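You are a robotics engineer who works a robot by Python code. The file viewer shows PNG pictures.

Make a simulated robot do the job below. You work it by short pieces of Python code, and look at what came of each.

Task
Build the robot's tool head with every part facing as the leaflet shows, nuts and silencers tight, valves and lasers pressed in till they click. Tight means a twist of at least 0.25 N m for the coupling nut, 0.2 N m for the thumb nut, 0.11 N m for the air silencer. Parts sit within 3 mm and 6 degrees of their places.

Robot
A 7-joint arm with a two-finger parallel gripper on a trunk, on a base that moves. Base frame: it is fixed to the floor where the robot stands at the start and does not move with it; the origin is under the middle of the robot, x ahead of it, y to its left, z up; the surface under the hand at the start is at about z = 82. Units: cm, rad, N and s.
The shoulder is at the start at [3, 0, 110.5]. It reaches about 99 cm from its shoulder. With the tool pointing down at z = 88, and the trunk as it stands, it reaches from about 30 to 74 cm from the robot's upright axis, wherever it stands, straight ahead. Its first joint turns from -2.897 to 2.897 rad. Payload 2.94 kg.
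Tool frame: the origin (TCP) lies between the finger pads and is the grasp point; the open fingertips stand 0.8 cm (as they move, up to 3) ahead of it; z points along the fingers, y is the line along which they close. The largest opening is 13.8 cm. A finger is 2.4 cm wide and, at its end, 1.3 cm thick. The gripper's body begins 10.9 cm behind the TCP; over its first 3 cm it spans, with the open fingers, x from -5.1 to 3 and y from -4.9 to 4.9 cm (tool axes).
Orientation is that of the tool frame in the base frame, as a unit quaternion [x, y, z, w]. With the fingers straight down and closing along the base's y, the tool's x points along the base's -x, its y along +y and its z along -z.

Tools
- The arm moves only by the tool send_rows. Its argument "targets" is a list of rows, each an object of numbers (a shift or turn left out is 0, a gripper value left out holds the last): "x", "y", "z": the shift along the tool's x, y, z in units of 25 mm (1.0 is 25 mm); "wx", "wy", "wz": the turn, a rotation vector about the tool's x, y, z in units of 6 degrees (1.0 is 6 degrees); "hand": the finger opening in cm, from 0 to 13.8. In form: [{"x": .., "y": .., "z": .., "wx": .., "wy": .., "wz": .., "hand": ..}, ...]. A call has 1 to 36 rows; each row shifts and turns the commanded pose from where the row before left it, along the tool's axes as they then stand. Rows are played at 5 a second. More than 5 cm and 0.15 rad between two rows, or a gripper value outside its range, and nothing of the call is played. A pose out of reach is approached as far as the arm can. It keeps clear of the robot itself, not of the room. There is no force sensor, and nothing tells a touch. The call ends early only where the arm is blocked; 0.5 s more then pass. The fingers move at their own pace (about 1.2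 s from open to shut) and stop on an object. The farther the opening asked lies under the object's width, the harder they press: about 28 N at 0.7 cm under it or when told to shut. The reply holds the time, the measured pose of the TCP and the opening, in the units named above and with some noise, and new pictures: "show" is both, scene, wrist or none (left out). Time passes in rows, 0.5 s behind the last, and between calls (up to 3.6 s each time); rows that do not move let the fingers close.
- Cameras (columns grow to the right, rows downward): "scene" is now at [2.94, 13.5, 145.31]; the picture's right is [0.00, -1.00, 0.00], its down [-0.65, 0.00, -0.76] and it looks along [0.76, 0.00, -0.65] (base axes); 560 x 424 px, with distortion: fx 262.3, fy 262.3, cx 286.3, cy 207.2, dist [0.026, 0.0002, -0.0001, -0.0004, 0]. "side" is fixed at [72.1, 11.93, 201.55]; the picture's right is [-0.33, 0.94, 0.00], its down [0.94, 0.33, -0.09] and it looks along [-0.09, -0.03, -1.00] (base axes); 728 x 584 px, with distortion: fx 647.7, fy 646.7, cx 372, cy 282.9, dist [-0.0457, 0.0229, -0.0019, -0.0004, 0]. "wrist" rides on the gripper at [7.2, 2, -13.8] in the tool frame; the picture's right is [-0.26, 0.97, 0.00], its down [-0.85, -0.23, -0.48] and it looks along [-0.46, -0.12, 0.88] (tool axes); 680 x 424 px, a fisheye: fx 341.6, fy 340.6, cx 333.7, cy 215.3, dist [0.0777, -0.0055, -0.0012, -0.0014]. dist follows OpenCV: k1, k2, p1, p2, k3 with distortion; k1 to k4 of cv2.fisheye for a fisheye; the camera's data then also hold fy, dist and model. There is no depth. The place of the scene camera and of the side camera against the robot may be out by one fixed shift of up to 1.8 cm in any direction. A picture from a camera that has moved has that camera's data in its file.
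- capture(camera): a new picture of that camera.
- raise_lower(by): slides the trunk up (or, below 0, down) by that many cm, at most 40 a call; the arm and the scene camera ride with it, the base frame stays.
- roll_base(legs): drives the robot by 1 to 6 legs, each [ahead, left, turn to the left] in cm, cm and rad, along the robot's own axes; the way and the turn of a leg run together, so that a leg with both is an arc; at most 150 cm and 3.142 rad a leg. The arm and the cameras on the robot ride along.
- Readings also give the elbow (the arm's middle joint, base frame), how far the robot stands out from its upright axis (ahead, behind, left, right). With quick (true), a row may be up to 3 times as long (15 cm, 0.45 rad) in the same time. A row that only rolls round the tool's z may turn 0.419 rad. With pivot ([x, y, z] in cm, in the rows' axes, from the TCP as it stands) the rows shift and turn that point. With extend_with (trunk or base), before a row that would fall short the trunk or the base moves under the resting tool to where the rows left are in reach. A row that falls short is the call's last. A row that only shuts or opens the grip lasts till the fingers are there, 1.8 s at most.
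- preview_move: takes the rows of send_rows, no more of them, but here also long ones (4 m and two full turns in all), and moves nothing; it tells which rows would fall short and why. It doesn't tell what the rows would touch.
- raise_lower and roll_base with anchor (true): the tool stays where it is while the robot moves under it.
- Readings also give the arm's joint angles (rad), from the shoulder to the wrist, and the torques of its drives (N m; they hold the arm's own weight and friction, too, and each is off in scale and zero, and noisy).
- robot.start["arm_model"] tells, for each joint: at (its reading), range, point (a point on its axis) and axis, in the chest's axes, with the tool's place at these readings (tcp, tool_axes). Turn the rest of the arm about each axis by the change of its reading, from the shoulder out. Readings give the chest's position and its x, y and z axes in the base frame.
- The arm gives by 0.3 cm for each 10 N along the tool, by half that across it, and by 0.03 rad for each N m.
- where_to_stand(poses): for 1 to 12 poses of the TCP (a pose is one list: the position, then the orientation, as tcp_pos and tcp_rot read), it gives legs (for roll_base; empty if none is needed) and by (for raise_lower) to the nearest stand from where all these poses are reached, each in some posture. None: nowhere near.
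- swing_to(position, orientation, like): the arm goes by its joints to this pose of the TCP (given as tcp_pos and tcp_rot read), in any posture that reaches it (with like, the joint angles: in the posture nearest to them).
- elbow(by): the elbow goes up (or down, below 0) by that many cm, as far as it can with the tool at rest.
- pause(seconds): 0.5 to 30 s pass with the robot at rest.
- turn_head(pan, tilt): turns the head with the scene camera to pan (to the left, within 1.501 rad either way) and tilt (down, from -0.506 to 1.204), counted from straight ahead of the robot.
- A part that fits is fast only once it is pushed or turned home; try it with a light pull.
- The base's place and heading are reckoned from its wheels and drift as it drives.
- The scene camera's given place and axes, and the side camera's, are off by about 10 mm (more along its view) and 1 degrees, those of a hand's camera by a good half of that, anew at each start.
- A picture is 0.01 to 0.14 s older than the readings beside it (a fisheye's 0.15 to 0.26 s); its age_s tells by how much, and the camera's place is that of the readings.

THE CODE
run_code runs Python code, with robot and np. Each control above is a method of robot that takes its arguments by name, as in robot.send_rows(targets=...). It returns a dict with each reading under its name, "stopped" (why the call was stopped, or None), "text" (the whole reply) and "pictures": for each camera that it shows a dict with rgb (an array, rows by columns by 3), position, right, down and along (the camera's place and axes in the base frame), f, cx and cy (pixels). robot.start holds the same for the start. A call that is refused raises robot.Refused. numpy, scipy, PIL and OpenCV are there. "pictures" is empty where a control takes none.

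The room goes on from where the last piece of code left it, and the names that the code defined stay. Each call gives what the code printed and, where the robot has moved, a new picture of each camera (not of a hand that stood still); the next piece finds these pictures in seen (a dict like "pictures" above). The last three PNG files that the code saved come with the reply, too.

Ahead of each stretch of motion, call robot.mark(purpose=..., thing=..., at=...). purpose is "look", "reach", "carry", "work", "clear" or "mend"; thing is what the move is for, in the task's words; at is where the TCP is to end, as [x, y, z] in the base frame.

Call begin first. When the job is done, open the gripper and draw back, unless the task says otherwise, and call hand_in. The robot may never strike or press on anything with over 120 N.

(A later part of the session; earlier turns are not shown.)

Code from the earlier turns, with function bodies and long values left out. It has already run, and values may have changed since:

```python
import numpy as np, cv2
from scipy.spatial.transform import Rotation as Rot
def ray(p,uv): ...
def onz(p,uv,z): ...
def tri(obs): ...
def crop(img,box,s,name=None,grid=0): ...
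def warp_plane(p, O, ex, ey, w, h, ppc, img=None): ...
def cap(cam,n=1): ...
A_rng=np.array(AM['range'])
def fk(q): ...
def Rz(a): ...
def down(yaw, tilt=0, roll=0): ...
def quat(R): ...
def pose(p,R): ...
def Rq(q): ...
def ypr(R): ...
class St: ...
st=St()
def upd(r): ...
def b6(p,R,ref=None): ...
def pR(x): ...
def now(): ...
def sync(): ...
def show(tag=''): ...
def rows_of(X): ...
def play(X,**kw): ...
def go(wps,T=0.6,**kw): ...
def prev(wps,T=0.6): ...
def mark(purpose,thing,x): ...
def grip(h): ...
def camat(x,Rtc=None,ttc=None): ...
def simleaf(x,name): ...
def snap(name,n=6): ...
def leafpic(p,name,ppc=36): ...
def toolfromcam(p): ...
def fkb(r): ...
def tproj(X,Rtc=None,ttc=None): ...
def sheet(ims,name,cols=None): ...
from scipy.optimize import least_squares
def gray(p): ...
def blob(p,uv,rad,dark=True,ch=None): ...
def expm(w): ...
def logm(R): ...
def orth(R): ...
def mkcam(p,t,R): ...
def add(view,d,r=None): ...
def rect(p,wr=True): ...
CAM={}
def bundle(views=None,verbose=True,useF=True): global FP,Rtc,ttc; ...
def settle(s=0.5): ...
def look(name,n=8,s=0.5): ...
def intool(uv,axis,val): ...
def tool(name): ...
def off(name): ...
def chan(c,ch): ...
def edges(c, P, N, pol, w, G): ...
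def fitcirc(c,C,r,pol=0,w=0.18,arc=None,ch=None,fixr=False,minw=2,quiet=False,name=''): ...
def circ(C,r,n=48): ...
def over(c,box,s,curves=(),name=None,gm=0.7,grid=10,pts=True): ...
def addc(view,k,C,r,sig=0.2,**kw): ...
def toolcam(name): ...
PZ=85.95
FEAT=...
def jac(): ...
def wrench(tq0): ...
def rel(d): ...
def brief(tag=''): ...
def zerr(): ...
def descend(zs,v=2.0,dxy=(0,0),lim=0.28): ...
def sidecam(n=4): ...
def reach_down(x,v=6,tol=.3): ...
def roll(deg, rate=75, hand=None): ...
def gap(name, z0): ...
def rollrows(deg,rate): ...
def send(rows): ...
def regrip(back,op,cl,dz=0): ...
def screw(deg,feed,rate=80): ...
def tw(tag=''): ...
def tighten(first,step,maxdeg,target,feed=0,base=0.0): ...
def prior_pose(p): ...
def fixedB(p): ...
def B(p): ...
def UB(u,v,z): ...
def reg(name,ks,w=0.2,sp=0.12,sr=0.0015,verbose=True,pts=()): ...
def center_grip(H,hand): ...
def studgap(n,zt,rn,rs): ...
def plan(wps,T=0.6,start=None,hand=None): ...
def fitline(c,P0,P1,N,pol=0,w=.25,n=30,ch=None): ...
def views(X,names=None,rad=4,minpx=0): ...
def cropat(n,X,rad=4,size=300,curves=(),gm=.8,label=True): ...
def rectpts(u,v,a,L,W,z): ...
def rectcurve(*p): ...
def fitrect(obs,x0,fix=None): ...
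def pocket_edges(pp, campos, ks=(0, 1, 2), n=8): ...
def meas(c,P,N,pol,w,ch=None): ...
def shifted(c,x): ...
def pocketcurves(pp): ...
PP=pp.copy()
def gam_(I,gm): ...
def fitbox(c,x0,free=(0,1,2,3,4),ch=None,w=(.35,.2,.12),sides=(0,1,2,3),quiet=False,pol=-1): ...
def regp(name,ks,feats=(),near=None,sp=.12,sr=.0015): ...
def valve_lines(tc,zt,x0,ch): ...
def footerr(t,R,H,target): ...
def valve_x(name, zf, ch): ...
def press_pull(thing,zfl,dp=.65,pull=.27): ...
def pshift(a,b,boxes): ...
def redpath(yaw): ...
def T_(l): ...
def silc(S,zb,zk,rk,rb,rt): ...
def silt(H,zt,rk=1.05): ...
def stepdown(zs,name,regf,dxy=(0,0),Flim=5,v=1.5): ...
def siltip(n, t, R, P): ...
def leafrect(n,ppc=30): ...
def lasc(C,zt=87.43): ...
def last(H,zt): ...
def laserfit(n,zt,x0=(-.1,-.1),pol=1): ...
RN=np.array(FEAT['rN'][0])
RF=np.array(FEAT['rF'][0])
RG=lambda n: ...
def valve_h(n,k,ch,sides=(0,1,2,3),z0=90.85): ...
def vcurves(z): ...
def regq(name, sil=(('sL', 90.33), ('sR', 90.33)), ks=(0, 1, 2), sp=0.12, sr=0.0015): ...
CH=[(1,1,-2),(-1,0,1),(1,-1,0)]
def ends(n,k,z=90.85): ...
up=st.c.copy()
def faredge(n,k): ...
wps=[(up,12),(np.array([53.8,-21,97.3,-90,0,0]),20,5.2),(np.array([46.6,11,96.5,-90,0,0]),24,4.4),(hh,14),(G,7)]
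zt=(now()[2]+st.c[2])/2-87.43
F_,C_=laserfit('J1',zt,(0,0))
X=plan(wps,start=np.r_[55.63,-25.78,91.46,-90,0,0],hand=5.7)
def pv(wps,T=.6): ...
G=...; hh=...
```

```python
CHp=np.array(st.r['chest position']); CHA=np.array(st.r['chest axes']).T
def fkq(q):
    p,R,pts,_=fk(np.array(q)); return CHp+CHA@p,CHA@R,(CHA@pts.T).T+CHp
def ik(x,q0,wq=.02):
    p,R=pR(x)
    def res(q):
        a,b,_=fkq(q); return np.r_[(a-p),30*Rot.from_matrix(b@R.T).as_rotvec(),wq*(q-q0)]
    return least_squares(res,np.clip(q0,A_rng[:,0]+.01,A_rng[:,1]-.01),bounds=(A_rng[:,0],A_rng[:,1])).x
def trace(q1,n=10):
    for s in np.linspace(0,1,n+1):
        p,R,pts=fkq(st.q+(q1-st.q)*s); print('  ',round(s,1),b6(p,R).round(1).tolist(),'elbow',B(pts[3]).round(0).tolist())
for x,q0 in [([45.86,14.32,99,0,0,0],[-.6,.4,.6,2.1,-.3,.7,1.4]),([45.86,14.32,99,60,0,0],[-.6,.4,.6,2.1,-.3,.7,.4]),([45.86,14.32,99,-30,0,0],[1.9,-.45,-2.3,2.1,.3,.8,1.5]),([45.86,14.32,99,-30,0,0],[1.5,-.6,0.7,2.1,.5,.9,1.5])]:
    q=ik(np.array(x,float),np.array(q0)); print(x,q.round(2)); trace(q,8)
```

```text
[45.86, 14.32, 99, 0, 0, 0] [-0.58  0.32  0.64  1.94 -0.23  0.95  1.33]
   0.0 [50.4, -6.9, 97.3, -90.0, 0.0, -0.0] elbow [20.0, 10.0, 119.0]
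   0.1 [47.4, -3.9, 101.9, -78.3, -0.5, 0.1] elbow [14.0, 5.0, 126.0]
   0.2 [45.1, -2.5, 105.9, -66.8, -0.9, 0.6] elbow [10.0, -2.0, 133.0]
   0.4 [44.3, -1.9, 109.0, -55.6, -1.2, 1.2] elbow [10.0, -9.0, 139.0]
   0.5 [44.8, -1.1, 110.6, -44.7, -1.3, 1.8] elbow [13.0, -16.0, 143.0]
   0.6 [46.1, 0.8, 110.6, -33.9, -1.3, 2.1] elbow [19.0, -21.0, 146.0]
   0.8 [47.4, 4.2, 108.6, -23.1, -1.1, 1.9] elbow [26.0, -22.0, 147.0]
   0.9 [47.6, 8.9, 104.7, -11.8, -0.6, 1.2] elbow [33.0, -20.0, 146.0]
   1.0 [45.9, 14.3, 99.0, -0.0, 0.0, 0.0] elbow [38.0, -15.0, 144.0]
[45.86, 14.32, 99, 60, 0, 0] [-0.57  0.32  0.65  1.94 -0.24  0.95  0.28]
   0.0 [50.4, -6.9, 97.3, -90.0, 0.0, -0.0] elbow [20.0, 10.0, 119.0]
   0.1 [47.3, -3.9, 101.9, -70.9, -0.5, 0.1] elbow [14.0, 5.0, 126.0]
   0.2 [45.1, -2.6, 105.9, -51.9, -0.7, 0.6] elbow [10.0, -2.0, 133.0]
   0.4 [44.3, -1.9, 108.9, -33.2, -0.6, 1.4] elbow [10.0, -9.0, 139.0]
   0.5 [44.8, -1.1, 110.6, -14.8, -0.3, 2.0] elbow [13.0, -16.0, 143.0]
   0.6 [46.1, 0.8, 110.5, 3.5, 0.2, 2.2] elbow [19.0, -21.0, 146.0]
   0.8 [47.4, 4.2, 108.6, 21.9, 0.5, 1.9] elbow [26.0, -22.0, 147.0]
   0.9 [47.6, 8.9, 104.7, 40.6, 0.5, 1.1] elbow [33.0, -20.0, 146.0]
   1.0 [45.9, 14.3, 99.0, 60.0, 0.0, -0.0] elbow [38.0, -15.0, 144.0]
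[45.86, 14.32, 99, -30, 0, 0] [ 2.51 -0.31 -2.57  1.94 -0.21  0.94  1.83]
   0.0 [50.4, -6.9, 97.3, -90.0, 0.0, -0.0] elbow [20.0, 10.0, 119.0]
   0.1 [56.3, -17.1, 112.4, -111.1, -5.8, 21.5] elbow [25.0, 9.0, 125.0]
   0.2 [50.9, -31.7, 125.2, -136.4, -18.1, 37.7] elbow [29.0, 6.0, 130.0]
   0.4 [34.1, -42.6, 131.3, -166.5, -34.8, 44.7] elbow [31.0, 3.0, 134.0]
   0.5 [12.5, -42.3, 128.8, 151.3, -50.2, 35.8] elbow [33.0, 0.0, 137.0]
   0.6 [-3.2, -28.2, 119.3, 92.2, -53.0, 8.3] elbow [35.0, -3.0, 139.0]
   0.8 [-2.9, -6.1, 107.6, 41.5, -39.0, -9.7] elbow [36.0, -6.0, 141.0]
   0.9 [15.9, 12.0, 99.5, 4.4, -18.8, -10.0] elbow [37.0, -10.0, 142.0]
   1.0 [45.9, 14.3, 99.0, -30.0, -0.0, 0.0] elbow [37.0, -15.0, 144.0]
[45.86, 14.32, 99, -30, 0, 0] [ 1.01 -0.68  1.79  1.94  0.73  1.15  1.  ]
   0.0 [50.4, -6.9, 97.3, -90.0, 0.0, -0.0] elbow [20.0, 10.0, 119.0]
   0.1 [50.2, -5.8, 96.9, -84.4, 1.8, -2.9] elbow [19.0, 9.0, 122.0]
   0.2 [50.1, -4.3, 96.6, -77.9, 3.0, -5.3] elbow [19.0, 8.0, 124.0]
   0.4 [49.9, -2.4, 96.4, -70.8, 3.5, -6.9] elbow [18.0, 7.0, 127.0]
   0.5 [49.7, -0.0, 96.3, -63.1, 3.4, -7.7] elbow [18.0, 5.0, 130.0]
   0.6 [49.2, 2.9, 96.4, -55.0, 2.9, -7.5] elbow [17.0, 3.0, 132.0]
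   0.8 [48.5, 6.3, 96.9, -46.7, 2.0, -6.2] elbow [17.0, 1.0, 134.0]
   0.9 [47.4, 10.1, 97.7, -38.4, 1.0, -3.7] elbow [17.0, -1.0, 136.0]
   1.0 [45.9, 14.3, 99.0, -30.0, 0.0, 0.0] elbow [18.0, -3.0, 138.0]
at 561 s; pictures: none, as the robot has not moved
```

```python
G=np.array([45.71+.15,14.47-.1,87.6,75,0,0]); hv=G.copy(); hv[2]=101.5
q1=ik(hv,np.array([-.57,.32,.65,1.94,-.24,.95,0])); print(q1.round(2))
mark('reach','laser',G)
wps=[(rel([0,0,4.5]),14)]
if pv(wps,.3): go(wps,.3)
else: raise RuntimeError
p,R=pR(hv)
r=robot.swing_to(position=list(map(float,p)),orientation=quat(R),like=list(map(float,q1))); upd(r); st.c=hv.copy(); show('swung'); print(r['stopped'])
look('J0',s=0)
cropat('J0',(45.71,14.47,85),6,600,lasc([45.71-.15,14.47-.17])).save('a.png')
```

```text
[-0.56  0.29  0.66  1.91 -0.21  1.01 -0.01]
4 rows: every row is in reach
swung t 569.5 at [45.83, 14.37, 101.53, 74.81, 0.08, 0.08] err [-0.03, 0.0, 0.03, -0.19, 0.08, 0.08] w 4.72 stop None
   q [-0.56, 0.28, 0.66, 1.91, -0.2, 1.01, -0.01] tq [1.05, -12.29, 1.25, -7.13, 0.24, -0.29, -0.08] chest z 110.49
None
at 569 s; pictures: scene, wrist, side, a.png
```

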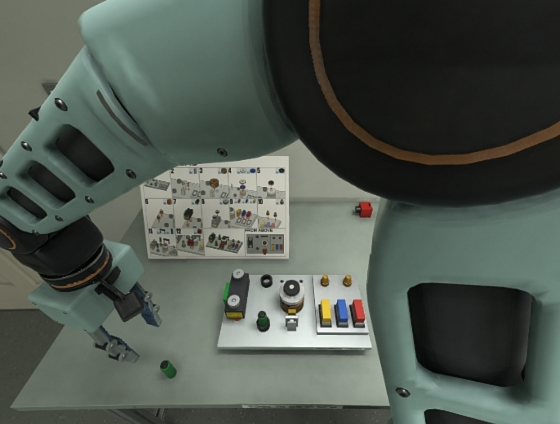

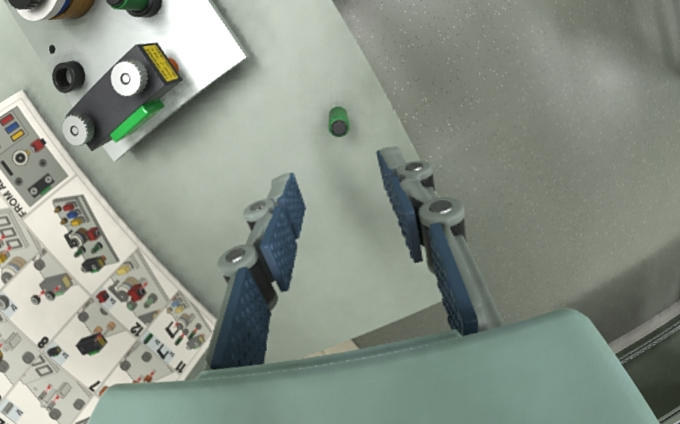

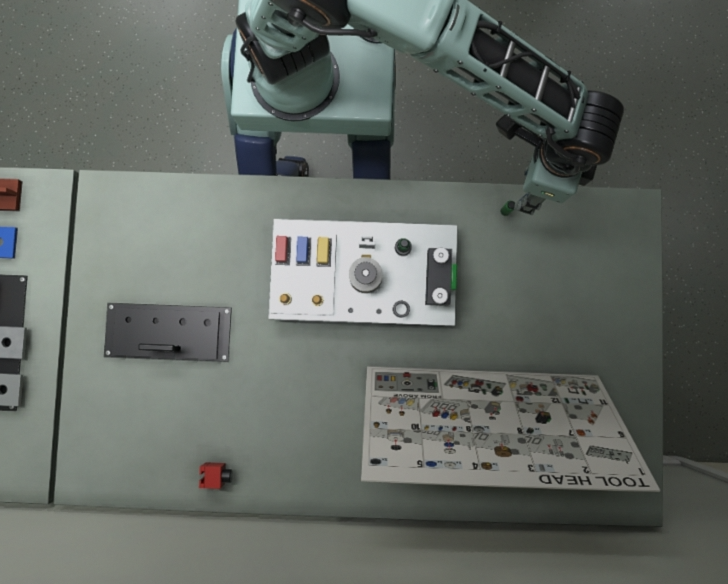

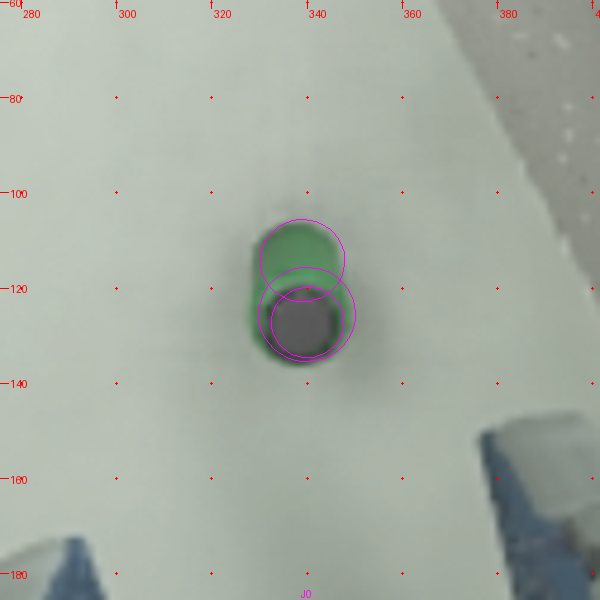

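```python
G=np.array([45.78,14.4,87.6,75,0,0]); hh=G.copy(); hh[2]=91.8
wps=[(hh,16,4.3),(G,7)]
assert pv(wps); go(wps); show(); look('J1')
zt=(now()[2]+st.c[2])/2-87.43
F_,C_=laserfit('J1',zt,(0,0))
CAM['t']=toolcam('J1'); cropat('t',(0,0,zt+2.5),4.0,500,last(F_,zt)).save('a.png')
```

```text
10 rows: every row is in reach
 t 571.8 at [45.79, 14.34, 87.56, 74.97, 0.17, 0.32] err [0.01, -0.06, -0.04, -0.03, 0.17, 0.32] w 4.36 stop None
   q [-0.68, 0.53, 0.53, 2.04, -0.41, 0.68, 0.16] tq [0.96, -14.46, 2.03, -5.91, 0.13, -0.24, -0.14] chest z 110.49
J1 foot [0.126 0.113 5.62 ] cap [0.105 0.167 0.16 ]
at 572 s; pictures: scene, wrist, side, a.png
```

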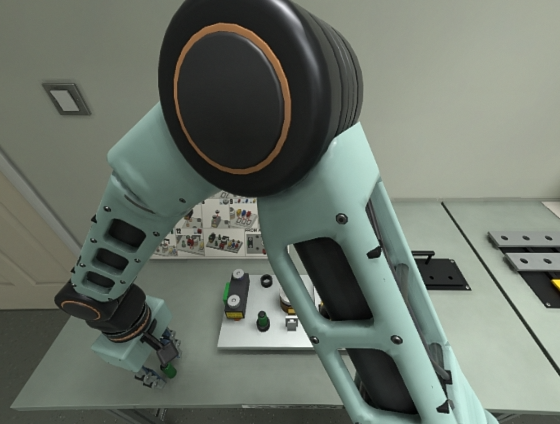

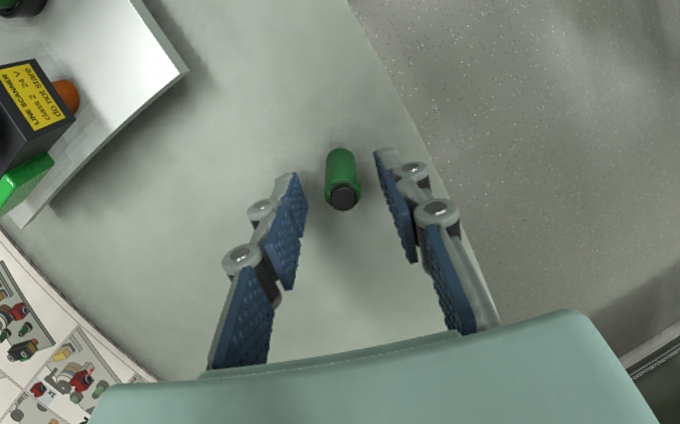

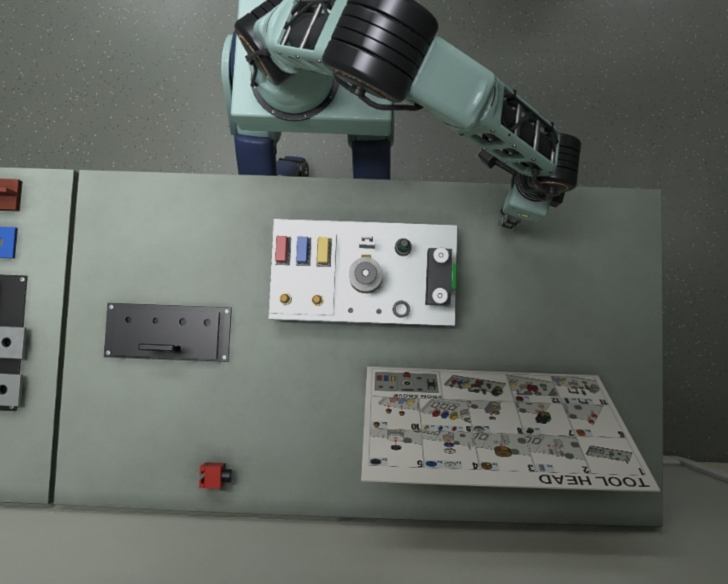

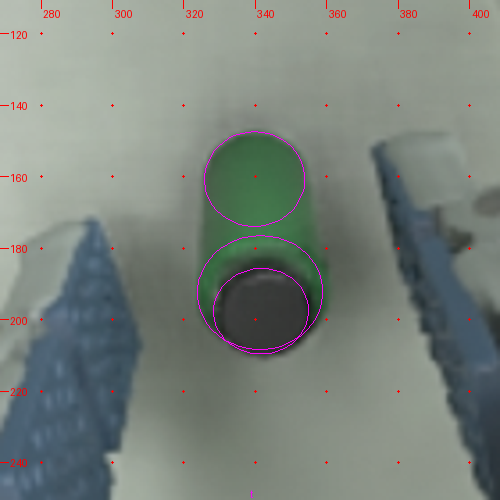

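```python
center_grip([F_[0]*.8,.13],.8); show('grip'); look('Jg',s=0); assert 1.6<st.w<1.95
zt=(now()[2]+st.c[2])/2-87.43
F_,C_=laserfit('Jg',zt,(0,0)); HL=F_.copy()
tg=np.array([RF[0]+.05,RF[1]-.08,RF[2]+.55+HL[2],90,0,0]); tg[:2]-=(down(90,0,0)@[HL[0],HL[1],0])[:2]
wps=[(rel([0,0,5]),12),(np.array([48.5,11.5,101,77,0,0]),20),(np.array([64.5,-4.4,101.3,89,0,0]),22),(tg+[0,0,2.5,0,0,0],11),(tg,6)]
X=plan(wps); print(X[:,:3].round(1).tolist())
assert pv(wps); mark('carry','laser',np.r_[tg[:2],PZ+HL[2]]); go(wps); show(); look('Jh')
t,R=reg('Jh',['hL','hR','Ct'],w=.25)
F_,C_=laserfit('Jh',zt,(0,0)); d=footerr(t,R,HL,RF[:2]); c=CAM['Jh']
Cb,rb=fitcirc(c,RF,.97,pol=-1,w=.25,arc=[(220,320)],fixr=True,name='bore near arc')
over(c,(300,120,380,230),7,[circ(RF,1.12),circ(RF,.97),circ(t+R@HL,.9)],'a.png',gm=.6)
```

```text
grip t 573.2 at [45.64, 14.4, 87.63, 74.97, 0.25, 0.4] err [0.01, 0.06, 0.03, -0.03, 0.25, 0.4] w 1.86 stop None
   q [-0.68, 0.52, 0.53, 2.04, -0.41, 0.67, 0.16] tq [0.82, -14.08, 1.99, -5.2, 0.16, -0.12, -0.09] chest z 110.49
Jg foot [ 0.008 -0.033  5.645] cap [-0.035  0.018  0.185]
[[45.6, 14.3, 87.6], [45.6, 14.3, 88.0], [45.6, 14.3, 89.1], [45.8, 14.2, 91.1], [46.2, 13.7, 93.8], [47.1, 12.9, 96.8], [48.7, 11.3, 99.2], [50.9, 9.2, 100.7], [53.6, 6.5, 101.1], [56.5, 3.6, 101.2], [59.4, 0.6, 101.2], [62.0, -1.9, 101.0], [63.8, -3.7, 100.2], [64.7, -4.5, 98.8], [64.9, -4.6, 97.0], [65.0, -4.6, 95.5], [65.0, -4.6, 94.5], [65.0, -4.6, 93.9], [65.0, -4.6, 93.7]]
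18 rows: every row is in reach
 t 577.1 at [65.01, -4.5, 93.67, 89.95, -0.18, -0.14] err [0.01, 0.14, -0.07, -0.05, -0.18, -0.14] w 1.86 stop None
   q [-0.08, 0.38, 0.48, 2.0, -0.24, 0.8, -0.88] tq [0.39, -14.25, 1.18, -6.2, 0.04, -0.29, -0.06] chest z 110.49
reg Jh d [-0.02 -0.06 -0.01] [0.03 0.02 0.02] res [[0.1, 0.2], [0.1, -0.1], [-0.1, -0.1]] dr [ 0.01 -0.   -0.01]
   tool [65.164 -4.432 93.691] [90.11 -0.12 -0.07] off [ 0.16  0.21 -0.05  0.11 -0.12 -0.07]
Jh foot [-0.    -0.019  5.645] cap [-0.034  0.01   0.185]
foot [65.204 -4.452 88.046] need [-0.214 -0.118]
circ bore near arc [65.002 -4.583 87.55 ] dia 1.94 n 25 mad 0.011
at 578 s; pictures: scene, wrist, side, a.png
```

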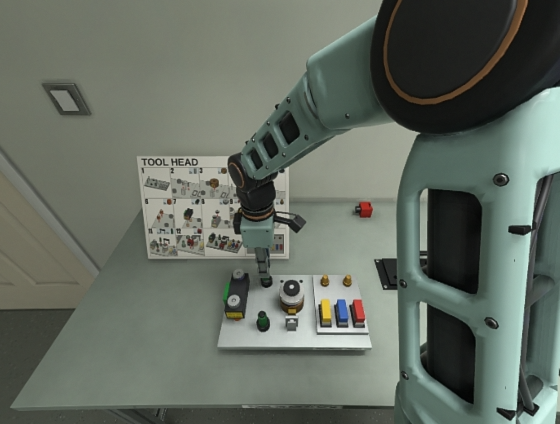

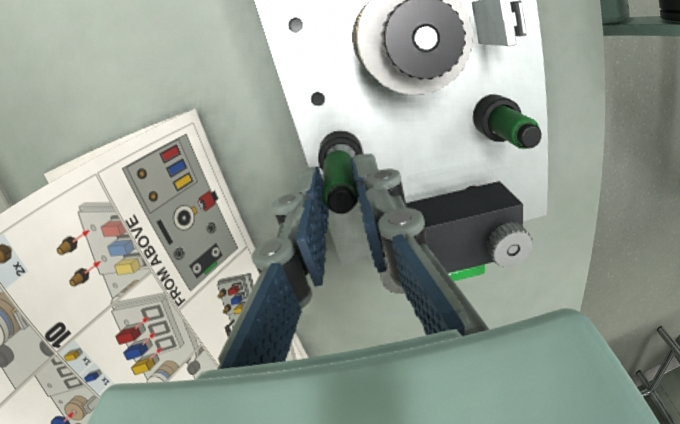

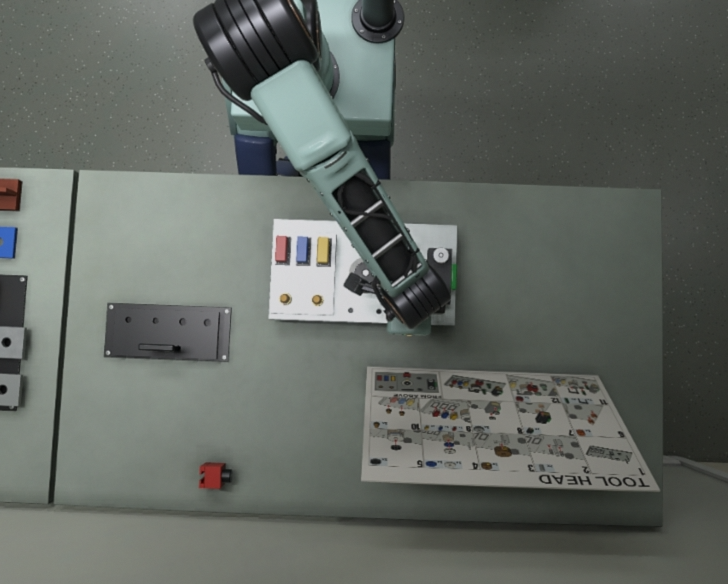

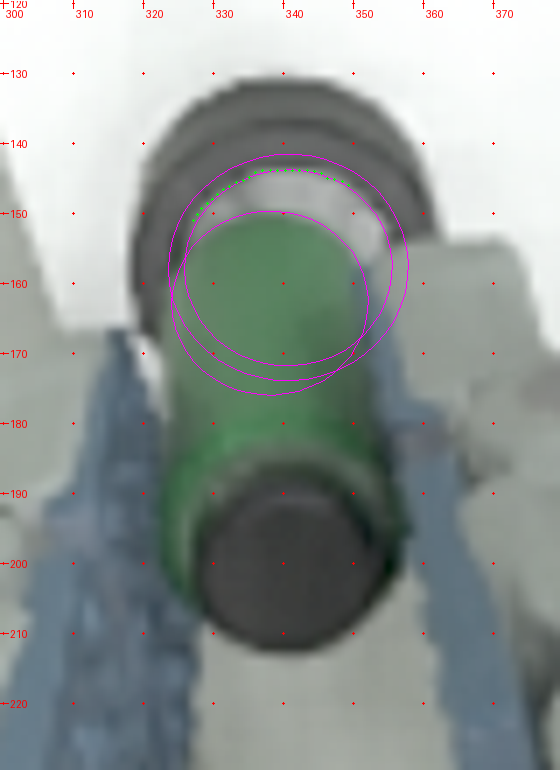

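```python
TQ0=st.tq.copy(); RG=lambda n:reg(n,['hL','hR','Ct'],w=.25,verbose=False)
x=rel([-.2,-.12,-.2]); y=x.copy(); y[2]=91.95
go([(x,1.5),(y,2.2)],T=.2); brief('in'); look('Jk',s=0); t,R=RG('Jk'); footerr(t,R,HL,RF[:2])
assert zerr()<.25 and wrench(TQ0)[2]<9
mark('work','laser',np.r_[st.c[:2],91.6])
x=st.c.copy(); x[2]=90.85; go([(x,1.8)],T=.2); brief('press'); look('Jl',s=0); t,R=RG('Jl'); footerr(t,R,HL,RF[:2]); z0=t[2]
assert (t+R@HL)[2]<86.1
x=st.c.copy(); x[2]=z0+.2; go([(x,2)],T=.2); brief('pull'); look('Jm',s=.5); brief('settled'); t,R=RG('Jm'); footerr(t,R,HL,RF[:2])
BJ=[(470,90,560,165),(380,0,480,95),(490,220,560,280),(280,5,330,115),(325,187,355,215)]
pshift('Jl','Jm',BJ)
```

```text
in at [64.83, -4.74, 91.94, 89.95] err [0.03, 0.02, -0.01, -0.05, -0.18, -0.14] w 1.86 F [3.6, 1.7, 0.6, -0.2, 1.4, 0.1] tq7 -0.01 
foot [65.038 -4.643 86.276] need [-0.048  0.073]
press at [64.85, -4.77, 91.64, 90.11] err [0.04, -0.01, 0.79, 0.11, -0.12, -0.23] w 1.86 F [-1.7, -1.1, 21.2, 0.6, 0.7, 0.1] tq7 -0.07 
foot [65.012 -4.616 85.985] need [-0.022  0.046]
pull at [64.84, -4.77, 91.64, 89.95] err [0.03, -0.0, -0.19, -0.05, -0.12, -0.23] w 1.86 F [6.4, 2.4, -4.1, -0.6, 1.1, 0.0] tq7 -0.08 
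settled at [64.84, -4.77, 91.64, 90.11] err [0.03, -0.0, -0.19, 0.11, -0.12, -0.23] w 1.86 F [4.0, 0.4, -1.5, -0.0, 0.4, 0.0] tq7 -0.02 
foot [65.018 -4.621 85.989] need [-0.028  0.051]
Jl Jm [[0.3, 0.06], [0.21, 0.14], [0.21, 0.19], [0.22, -0.08], [-0.33, 0.1]]
at 582 s; pictures: scene, wrist, side
```

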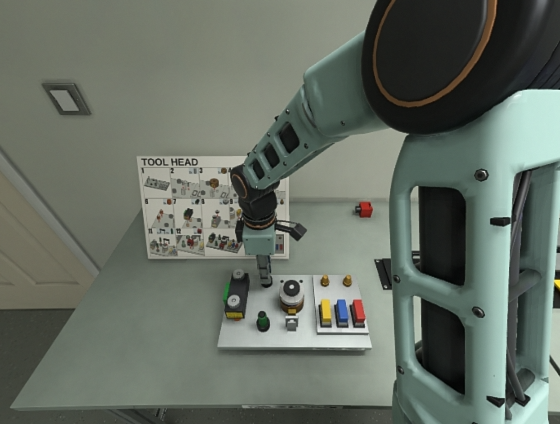

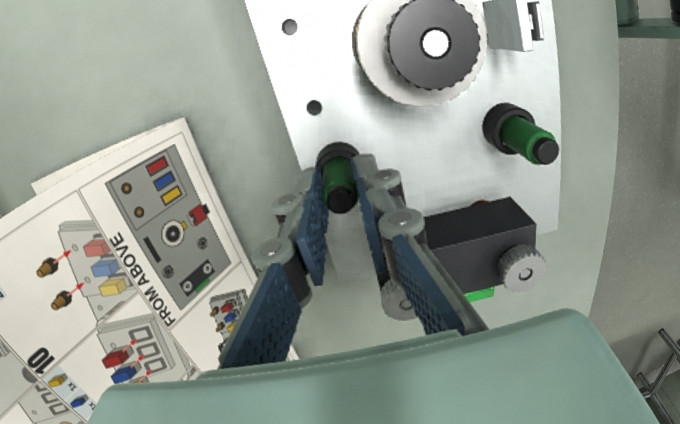

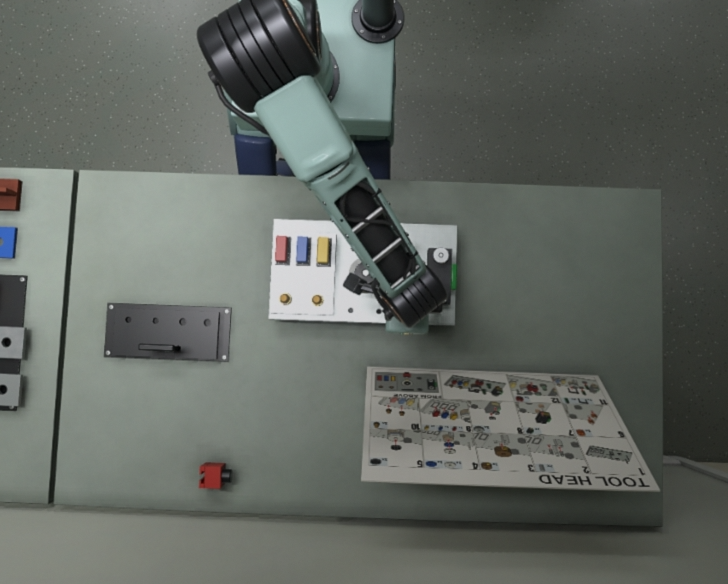

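```python
def lastip(n,P,z0=91.4):
    c=CAM[n]; e0=np.array([P[0],P[1],z0])-np.array(c['position']); a=np.degrees(np.arctan2(e0[1],e0[0]))
    C,r=fitcirc(c,[P[0],P[1],z0],.7,pol=1,w=.25,quiet=True,arc=[(a-65,a+65)],fixr=True); e=C-np.array(c['position']); e/=-e[2]
    k=((np.array(P[:2])-C[:2])@e[:2])/(e[:2]@e[:2]); print(n,'cap z',round(z0-k,3),'side',np.round(C[:2]+k*e[:2]-P[:2],3)); return z0-k
for n in ('Jh','Jk','Jl','Jm'): lastip(n,RN)
vs=views((73.2,-47,86)); print([(round(d),n) for d,n,u in vs][:24])
sheet([cropat(n,(73.2,-47,85.8),6,460) for n in ['Q1','V1','D2g','D1u','Z1','B3','Zh','Zm','Qh']],'a.png',3)
```

```text
Jh cap z 91.464 side [-0.004 -0.005]
Jk cap z 91.442 side [-0.01  -0.013]
Jl cap z 91.464 side [-0.011 -0.014]
Jm cap z 91.483 side [-0.017 -0.021]
[(17, 'Qg'), (18, 'Q1'), (20, 'D2g'), (22, 'V1'), (22, 'Vg'), (22, 'D1g'), (22, 'Z1'), (22, 'Zg'), (25, 'D1u'), (27, 'D1'), (28, 'B3'), (29, 'Bg'), (32, 'B1'), (32, 'Zm'), (32, 'Zl'), (32, 'B2'), (33, 'Zk'), (33, 'Zh'), (33, 'Zn'), (37, 'Ql'), (37, 'Qk'), (37, 'Qm'), (38, 'A1'), (38, 'Qn')]
at 582 s; pictures: a.png
```

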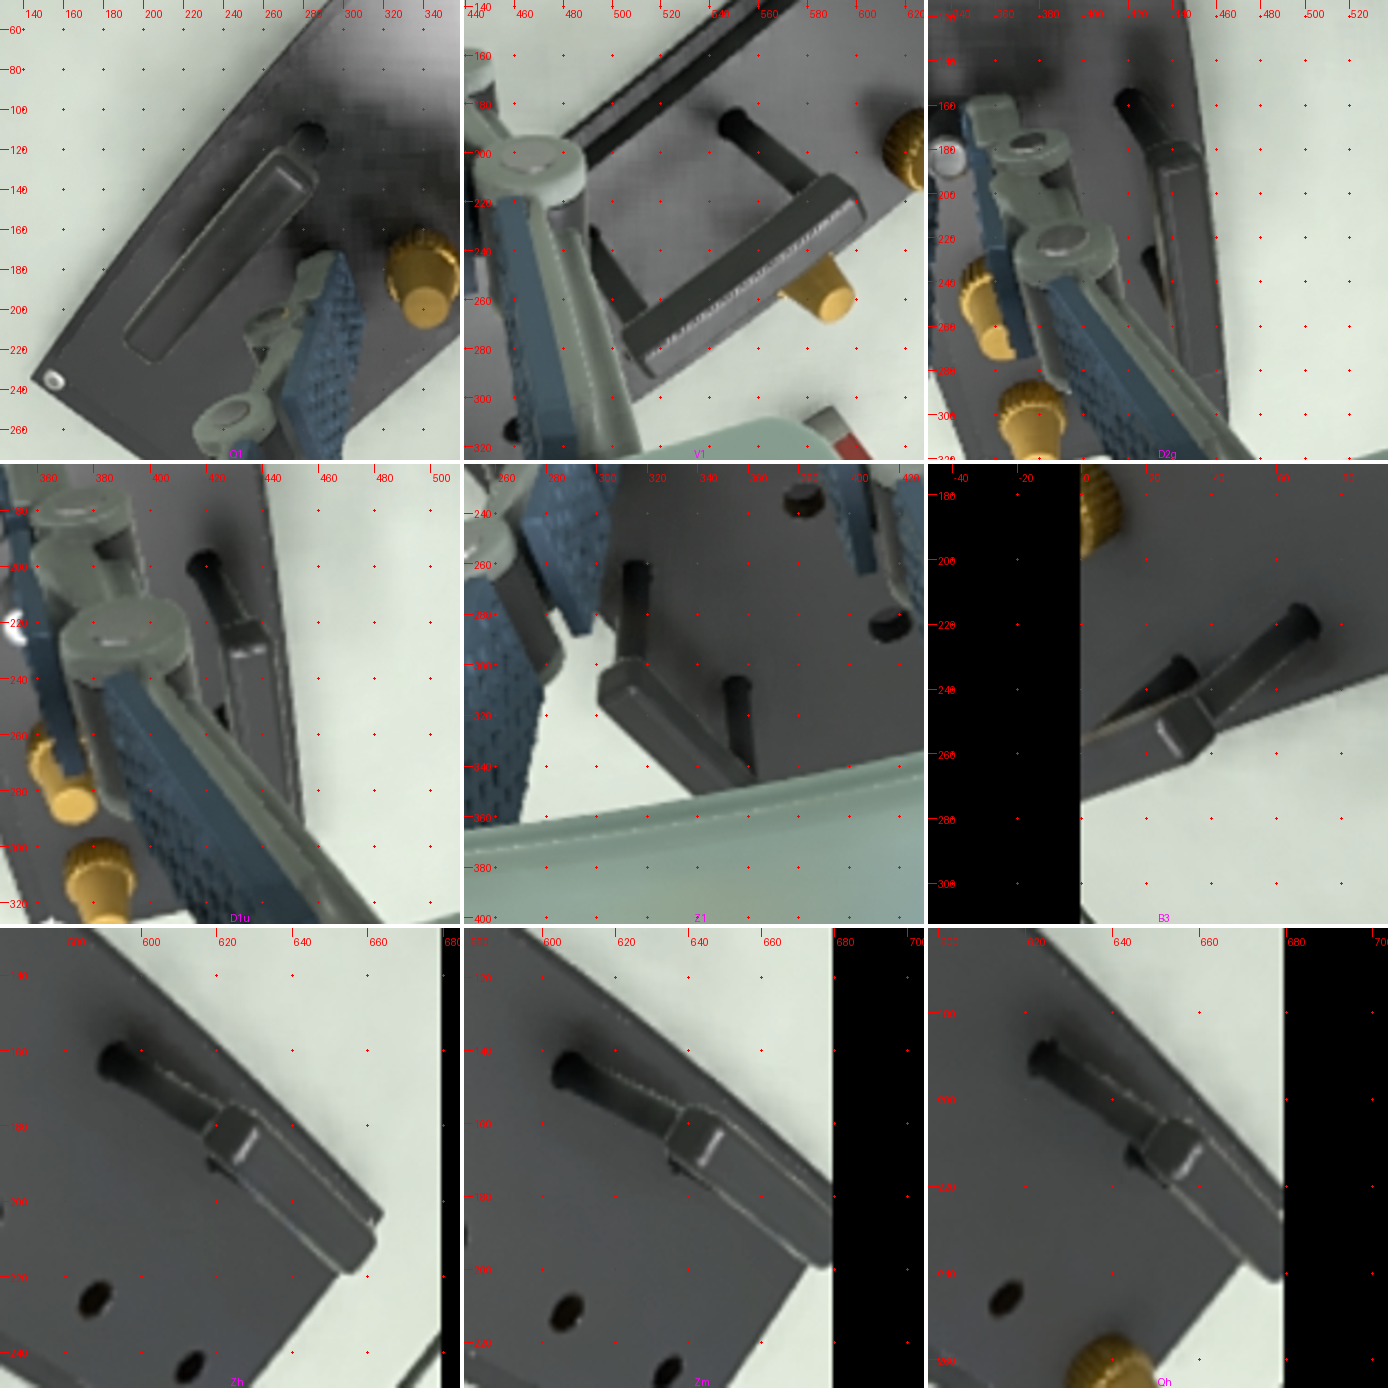

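```python
LgA=T_([('D2g',(421,158.5)),('D1u',(419.3,200)),('Z1',(351,310)),('B3',(67.5,219.5)),('Zh',(593.5,163))])
LgB=T_([('V1',(549.5,188.5)),('Z1',(315.7,264)),('Q1',(284.5,114)),('B3',(30.5,235.5))])
HB_=fitrect([('Q1',[(268,127.5),(280,139),(204,226.5),(191,216)]),('V1',[(597.5,214),(603.5,225),(517.5,291),(513,281)]),('Zh',[(630,180),(625,189),(655.5,219),(662.5,210)]),('D1u',[(428.5,231.5),(441,228.5)])],[73.2,-47,90,6.6,1.0,87.8])
def hcurves(x,zb,th=1.0,sp=2.5):
    e=np.array([np.cos(np.radians(x[2])),np.sin(np.radians(x[2])),0]); C=np.array([x[0],x[1],0.])
    return [rectcurve(*x),rectcurve(*x[:5],x[5]-th)]+[circ(C+s*sp*e+[0,0,z],.35) for s in(1,-1) for z in (zb,x[5]-th)]
sheet([cropat(n,(73.2,-47,85.8),5,600,hcurves(HB_,83.4)) for n in ['Q1','V1','Z1','Zh']],'a.png',2)
```

```text
[ 73.47 -44.52  83.23] [[1.3, 2.1], [1.0, 0.1], [2.7, -0.7], [-0.1, 0.2], [-0.5, -1.3]]
[ 73.29 -49.59  83.38] [[-1.9, -1.6], [0.2, 0.5], [-1.6, -0.6], [-2.6, -1.3]]
[ 73.268 -47.042  89.751   5.902   0.78   88.244] res [-1.1, -2.2, 1.1, -1.3, -0.5, -1.5, -0.3, -0.8, -0.4, 2.4, -2.5, 0.7, -3.2, -0.2, -4.6, 2.5, 0.7, 1.5, -0.4, 0.9, 0.5, 1.4, -1.0, 3.1, -0.5, 0.8, -0.7, 0.9]
at 582 s; pictures: a.png
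```

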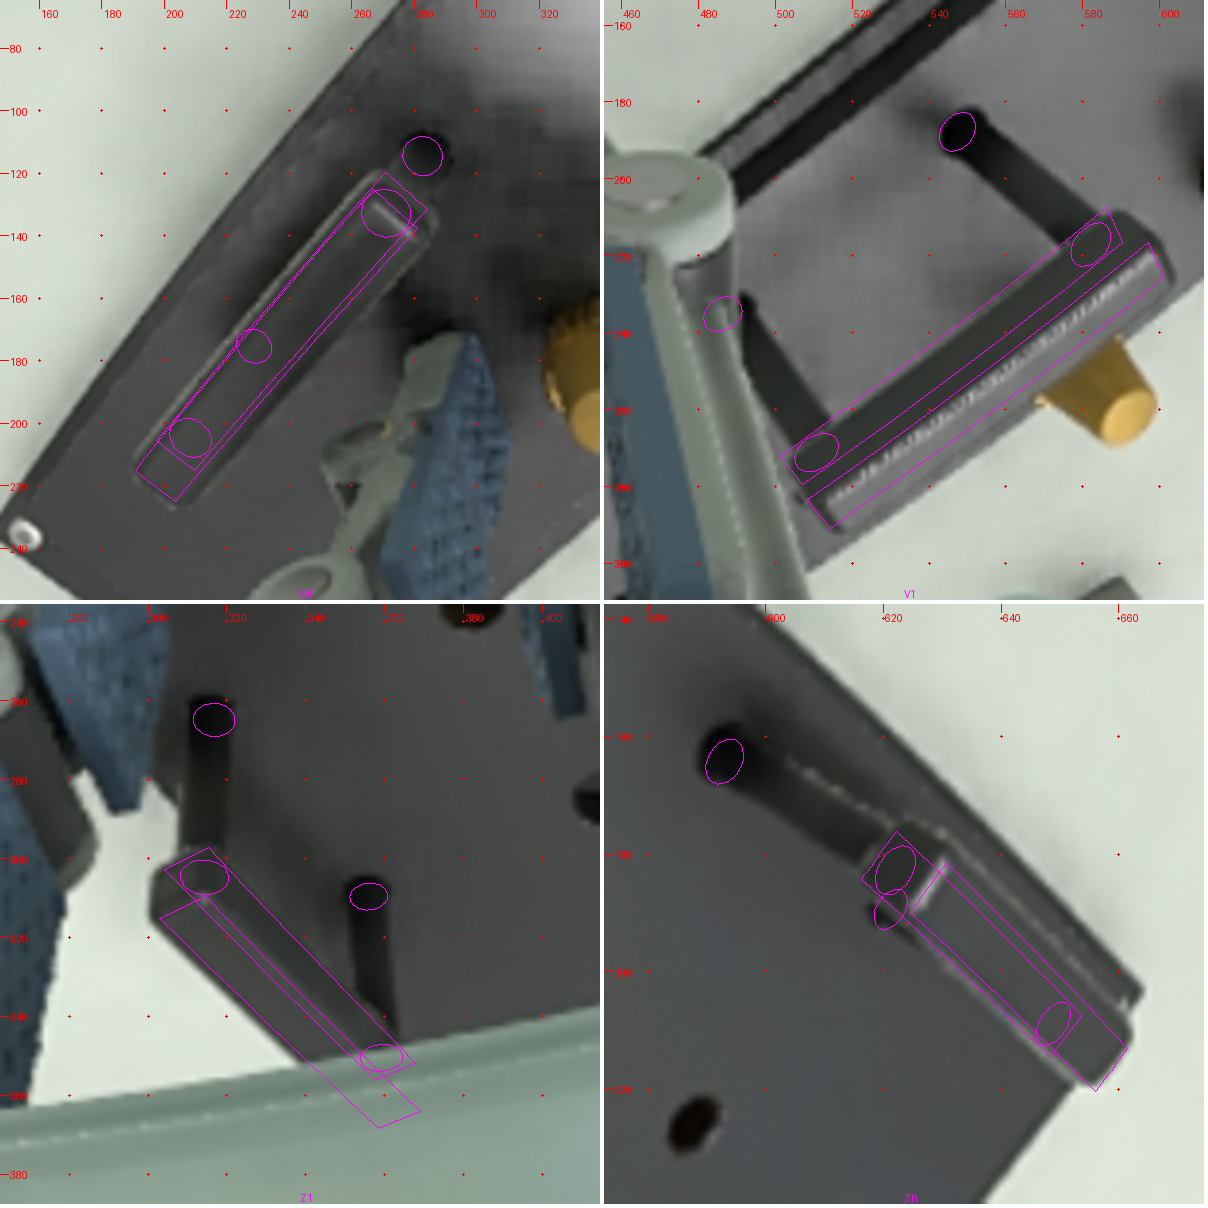

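```python
up=st.c.copy(); up[2]=95.8
G=np.array([73.28+.3,-47.02,89.85,90,0,0]); hh=G.copy(); hh[2]=93.0
wps=[(up,12),(np.array([66.8,-9,97.0,90,0,0]),20,3.2),(np.array([73.2,-44.5,96,90,0,0]),24,3.2),(hh,14),(G,6)]
assert pv(wps)
mark('clear','laser',up); send([{'z':.28/2.5},{},{'hand':3.3}])
mark('reach','handle',G)
go(wps); show(); look('H1')
tc=toolcam('H1'); zt=(now()[2]+st.c[2])/2-88.25
def htool(x,y,a,zt,zb=4.85,r=.4):
    e=np.array([np.cos(np.radians(a)),np.sin(np.radians(a)),0]); C=np.array([x,y,0.])
    return [rectcurve(x,y,a,6,1,zt),rectcurve(x,y,a,6,1,zt+1)]+[circ(C+s*2.5*e+[0,0,zt+zb],r) for s in(1,-1)]
CAM['t']=tc; cropat('t',(0.5,0,zt+2),5.5,800,htool(0,0,0,zt),gm=.55).save('a.png')
```

```text
18 rows: every row is in reach
 t 586.7 at [73.66, -46.88, 89.84, 90.11, -0.12, -0.23] err [0.08, 0.14, -0.01, 0.11, -0.12, -0.23] w 3.28 stop None
   q [0.64, 0.63, 0.25, 1.7, -0.2, 0.84, -1.87] tq [1.06, -18.96, 1.12, -6.49, 0.1, -0.23, -0.07] chest z 110.6
at 587 s; pictures: scene, wrist, side, a.png
```

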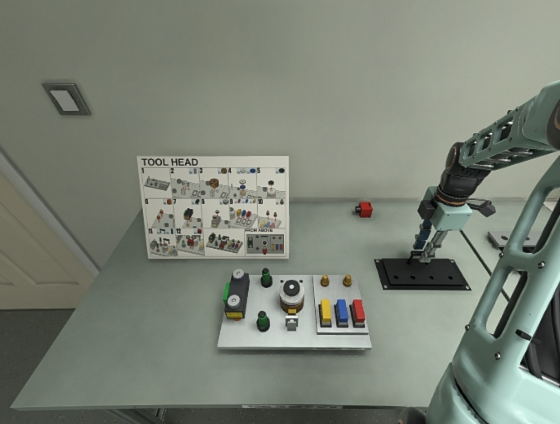

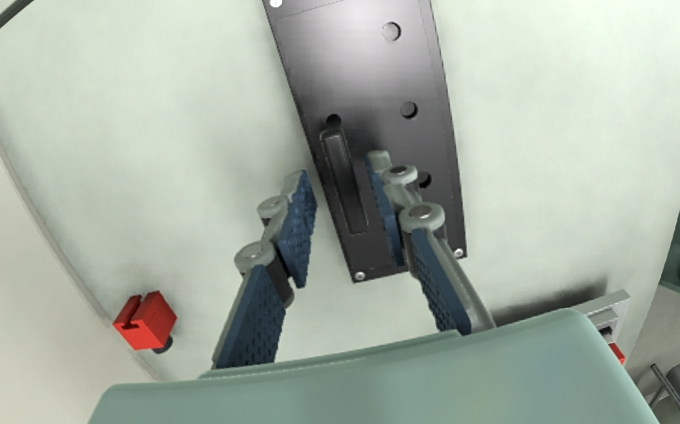

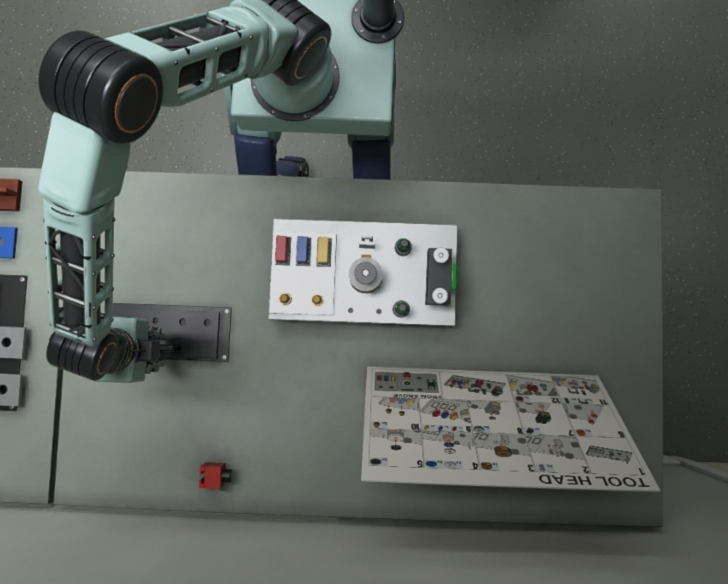

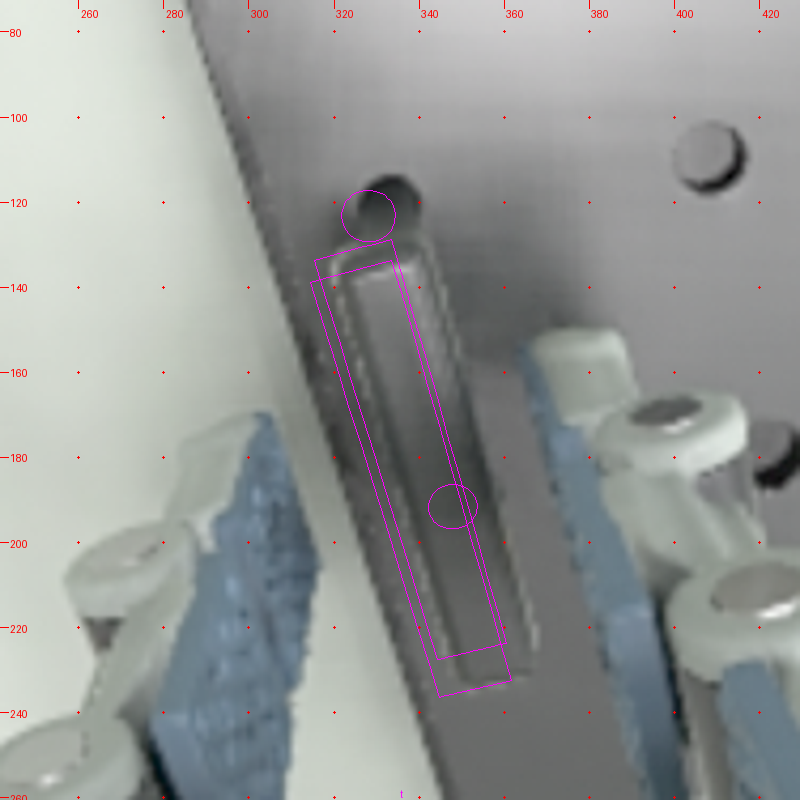

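```python
Hh,rr=fitcirc(tc,intool((333,121),2,zt+4.85),.48,pol=1,w=.2,arc=[(-110,110)])
center_grip([0,Hh[1]],.2); show('grip'); look('Hg',s=.5)
tc=toolcam('Hg'); Hh,rr=fitcirc(tc,[Hh[0],0,zt+4.85],.48,pol=1,w=.2,arc=[(-110,110)])
CAM['t']=tc; cropat('t',(0.5,0,zt+2),5.5,800,htool(Hh[0]-2.5,0,0,zt),gm=.55).save('a.png')
# height of the white disc, for the finger's clearance
c=CAM['Zm']
for z in (90.5,91,91.5): print(z,fitcirc(CAM['Zm'],[59.49,-10.98,z],2.9,pol=0,w=.3,quiet=True,arc=[(-60,60)]))
cropat('Zm',(59.5,-11,90),6,600,[circ([59.49,-10.98,z],2.9) for z in (90.6,91.4)]+[circ([59.49,-10.98,93],1.8)]).save('b.png')
```

```text
circ  [2.559 0.351 6.47 ] dia 0.965 n 50 mad 0.009
grip t 588.0 at [73.26, -47.02, 89.75, 90.11, -0.21, -0.3] err [0.03, -0.0, -0.1, 0.11, -0.21, -0.3] w 1.21 stop None
   q [0.64, 0.62, 0.25, 1.71, -0.2, 0.84, -1.88] tq [0.78, -17.69, 1.11, -6.62, 0.14, -0.2, -0.06] chest z 110.6
circ  [2.574 0.062 6.47 ] dia 0.944 n 50 mad 0.008
90.5 (array([ 59.82382106, -11.2692666 ,  90.5       ]), np.float64(2.779060449149153))
91 (array([ 59.31080279, -10.84519505,  91.        ]), np.float64(2.9355460872304375))
91.5 (array([ 59.70094169, -11.21675862,  91.5       ]), np.float64(2.8367699318352786))
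at 589 s; pictures: scene, wrist, side, a.png, b.png
```

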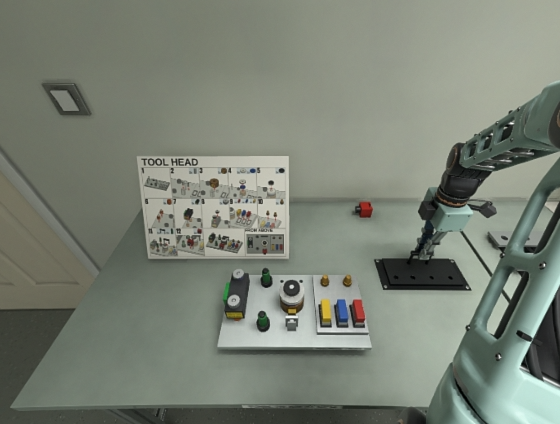

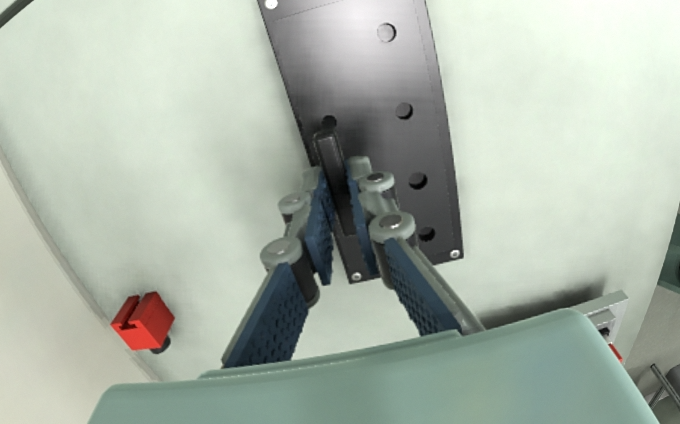

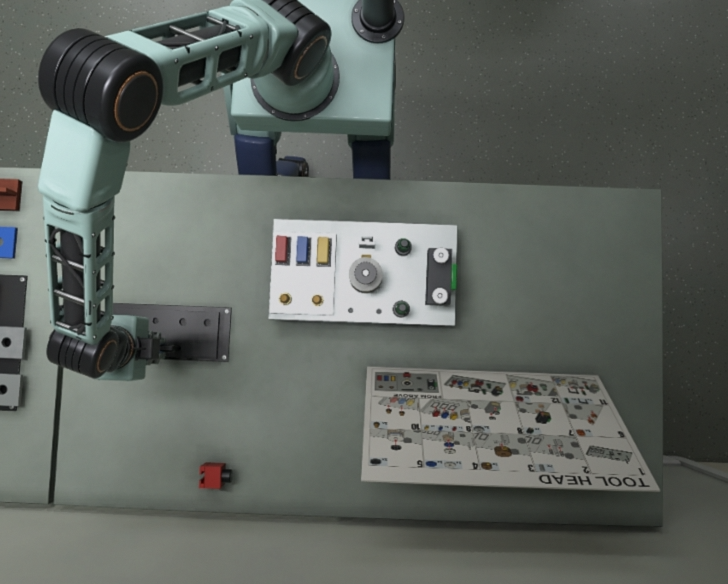

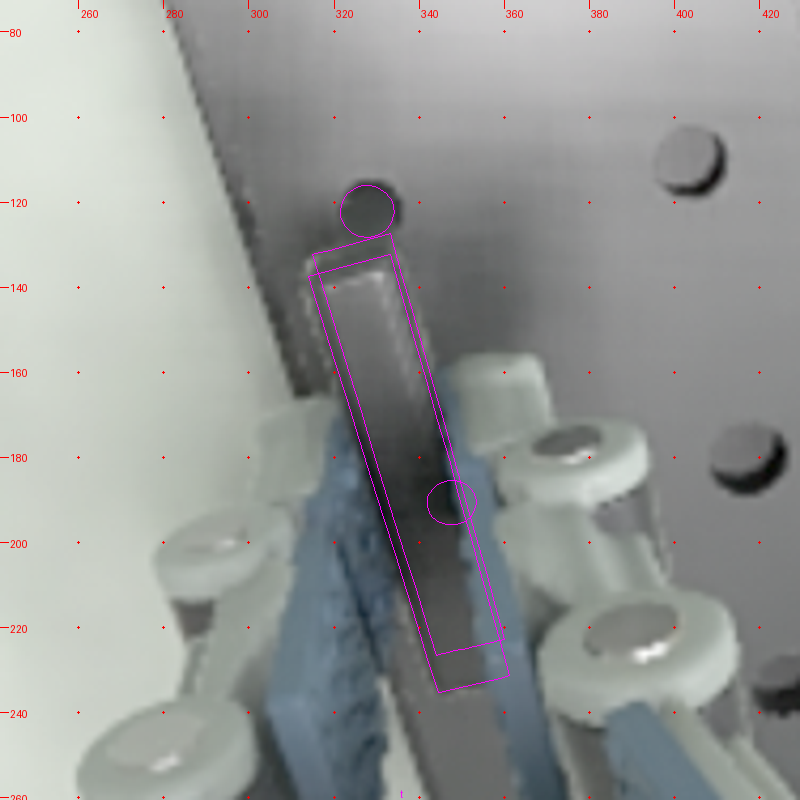

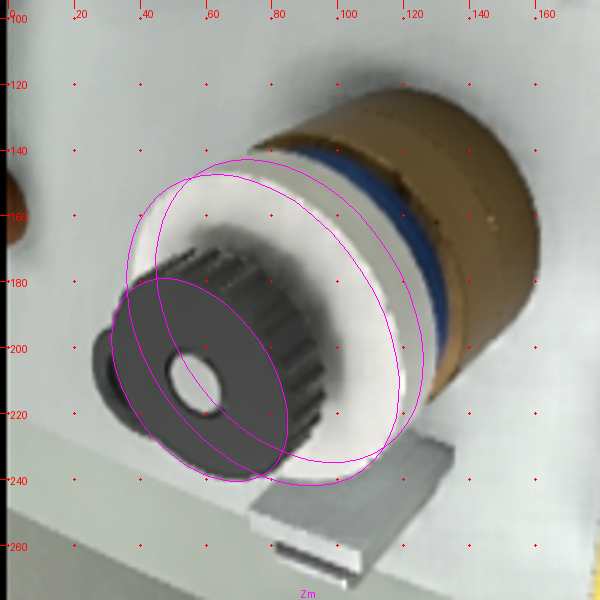

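```python
assert 1.05<st.w<1.35
HC=(np.array(FEAT['hL'][0])+np.array(FEAT['hR'][0]))/2; print(HC,FEAT['hL'],FEAT['hR'])
tg=np.array([HC[0]-.18,HC[1]+.07-.16,94.3,89.9,0,0])
wps=[(rel([0,0,2.2]),5),(rel([0,0,6]),12),(np.array([71.5,-40,100.3,90,0,0]),20),(np.array([66.0,-12.2,100.3,90,0,0]),22),(tg+[0,0,2.5,0,0,0],11),(tg,6)]
assert pv(wps); mark('carry','handle',np.r_[tg[:2],92.4]); go(wps); show(); look('Hh')
cropat('Hh',(65.5,-13,87),7,900,[circ(FEAT[k][0],FEAT[k][1]) for k in ('hL','hR')]).save('a.png')
```

```text
[ 65.5    -10.9725  85.95  ] ([65.5, -8.465, 85.95], 0.45, 1) ([65.5, -13.48, 85.95], 0.45, 1)
20 rows: every row is in reach
 t 592.7 at [65.32, -11.07, 94.18, 90.11, -0.12, -0.23] err [0.0, -0.0, -0.12, 0.21, -0.12, -0.23] w 1.21 stop None
   q [0.08, 0.32, 0.48, 2.08, -0.21, 0.78, -1.05] tq [0.54, -12.0, 0.82, -6.51, 0.08, -0.27, -0.03] chest z 110.6
at 593 s; pictures: scene, wrist, side, a.png
```

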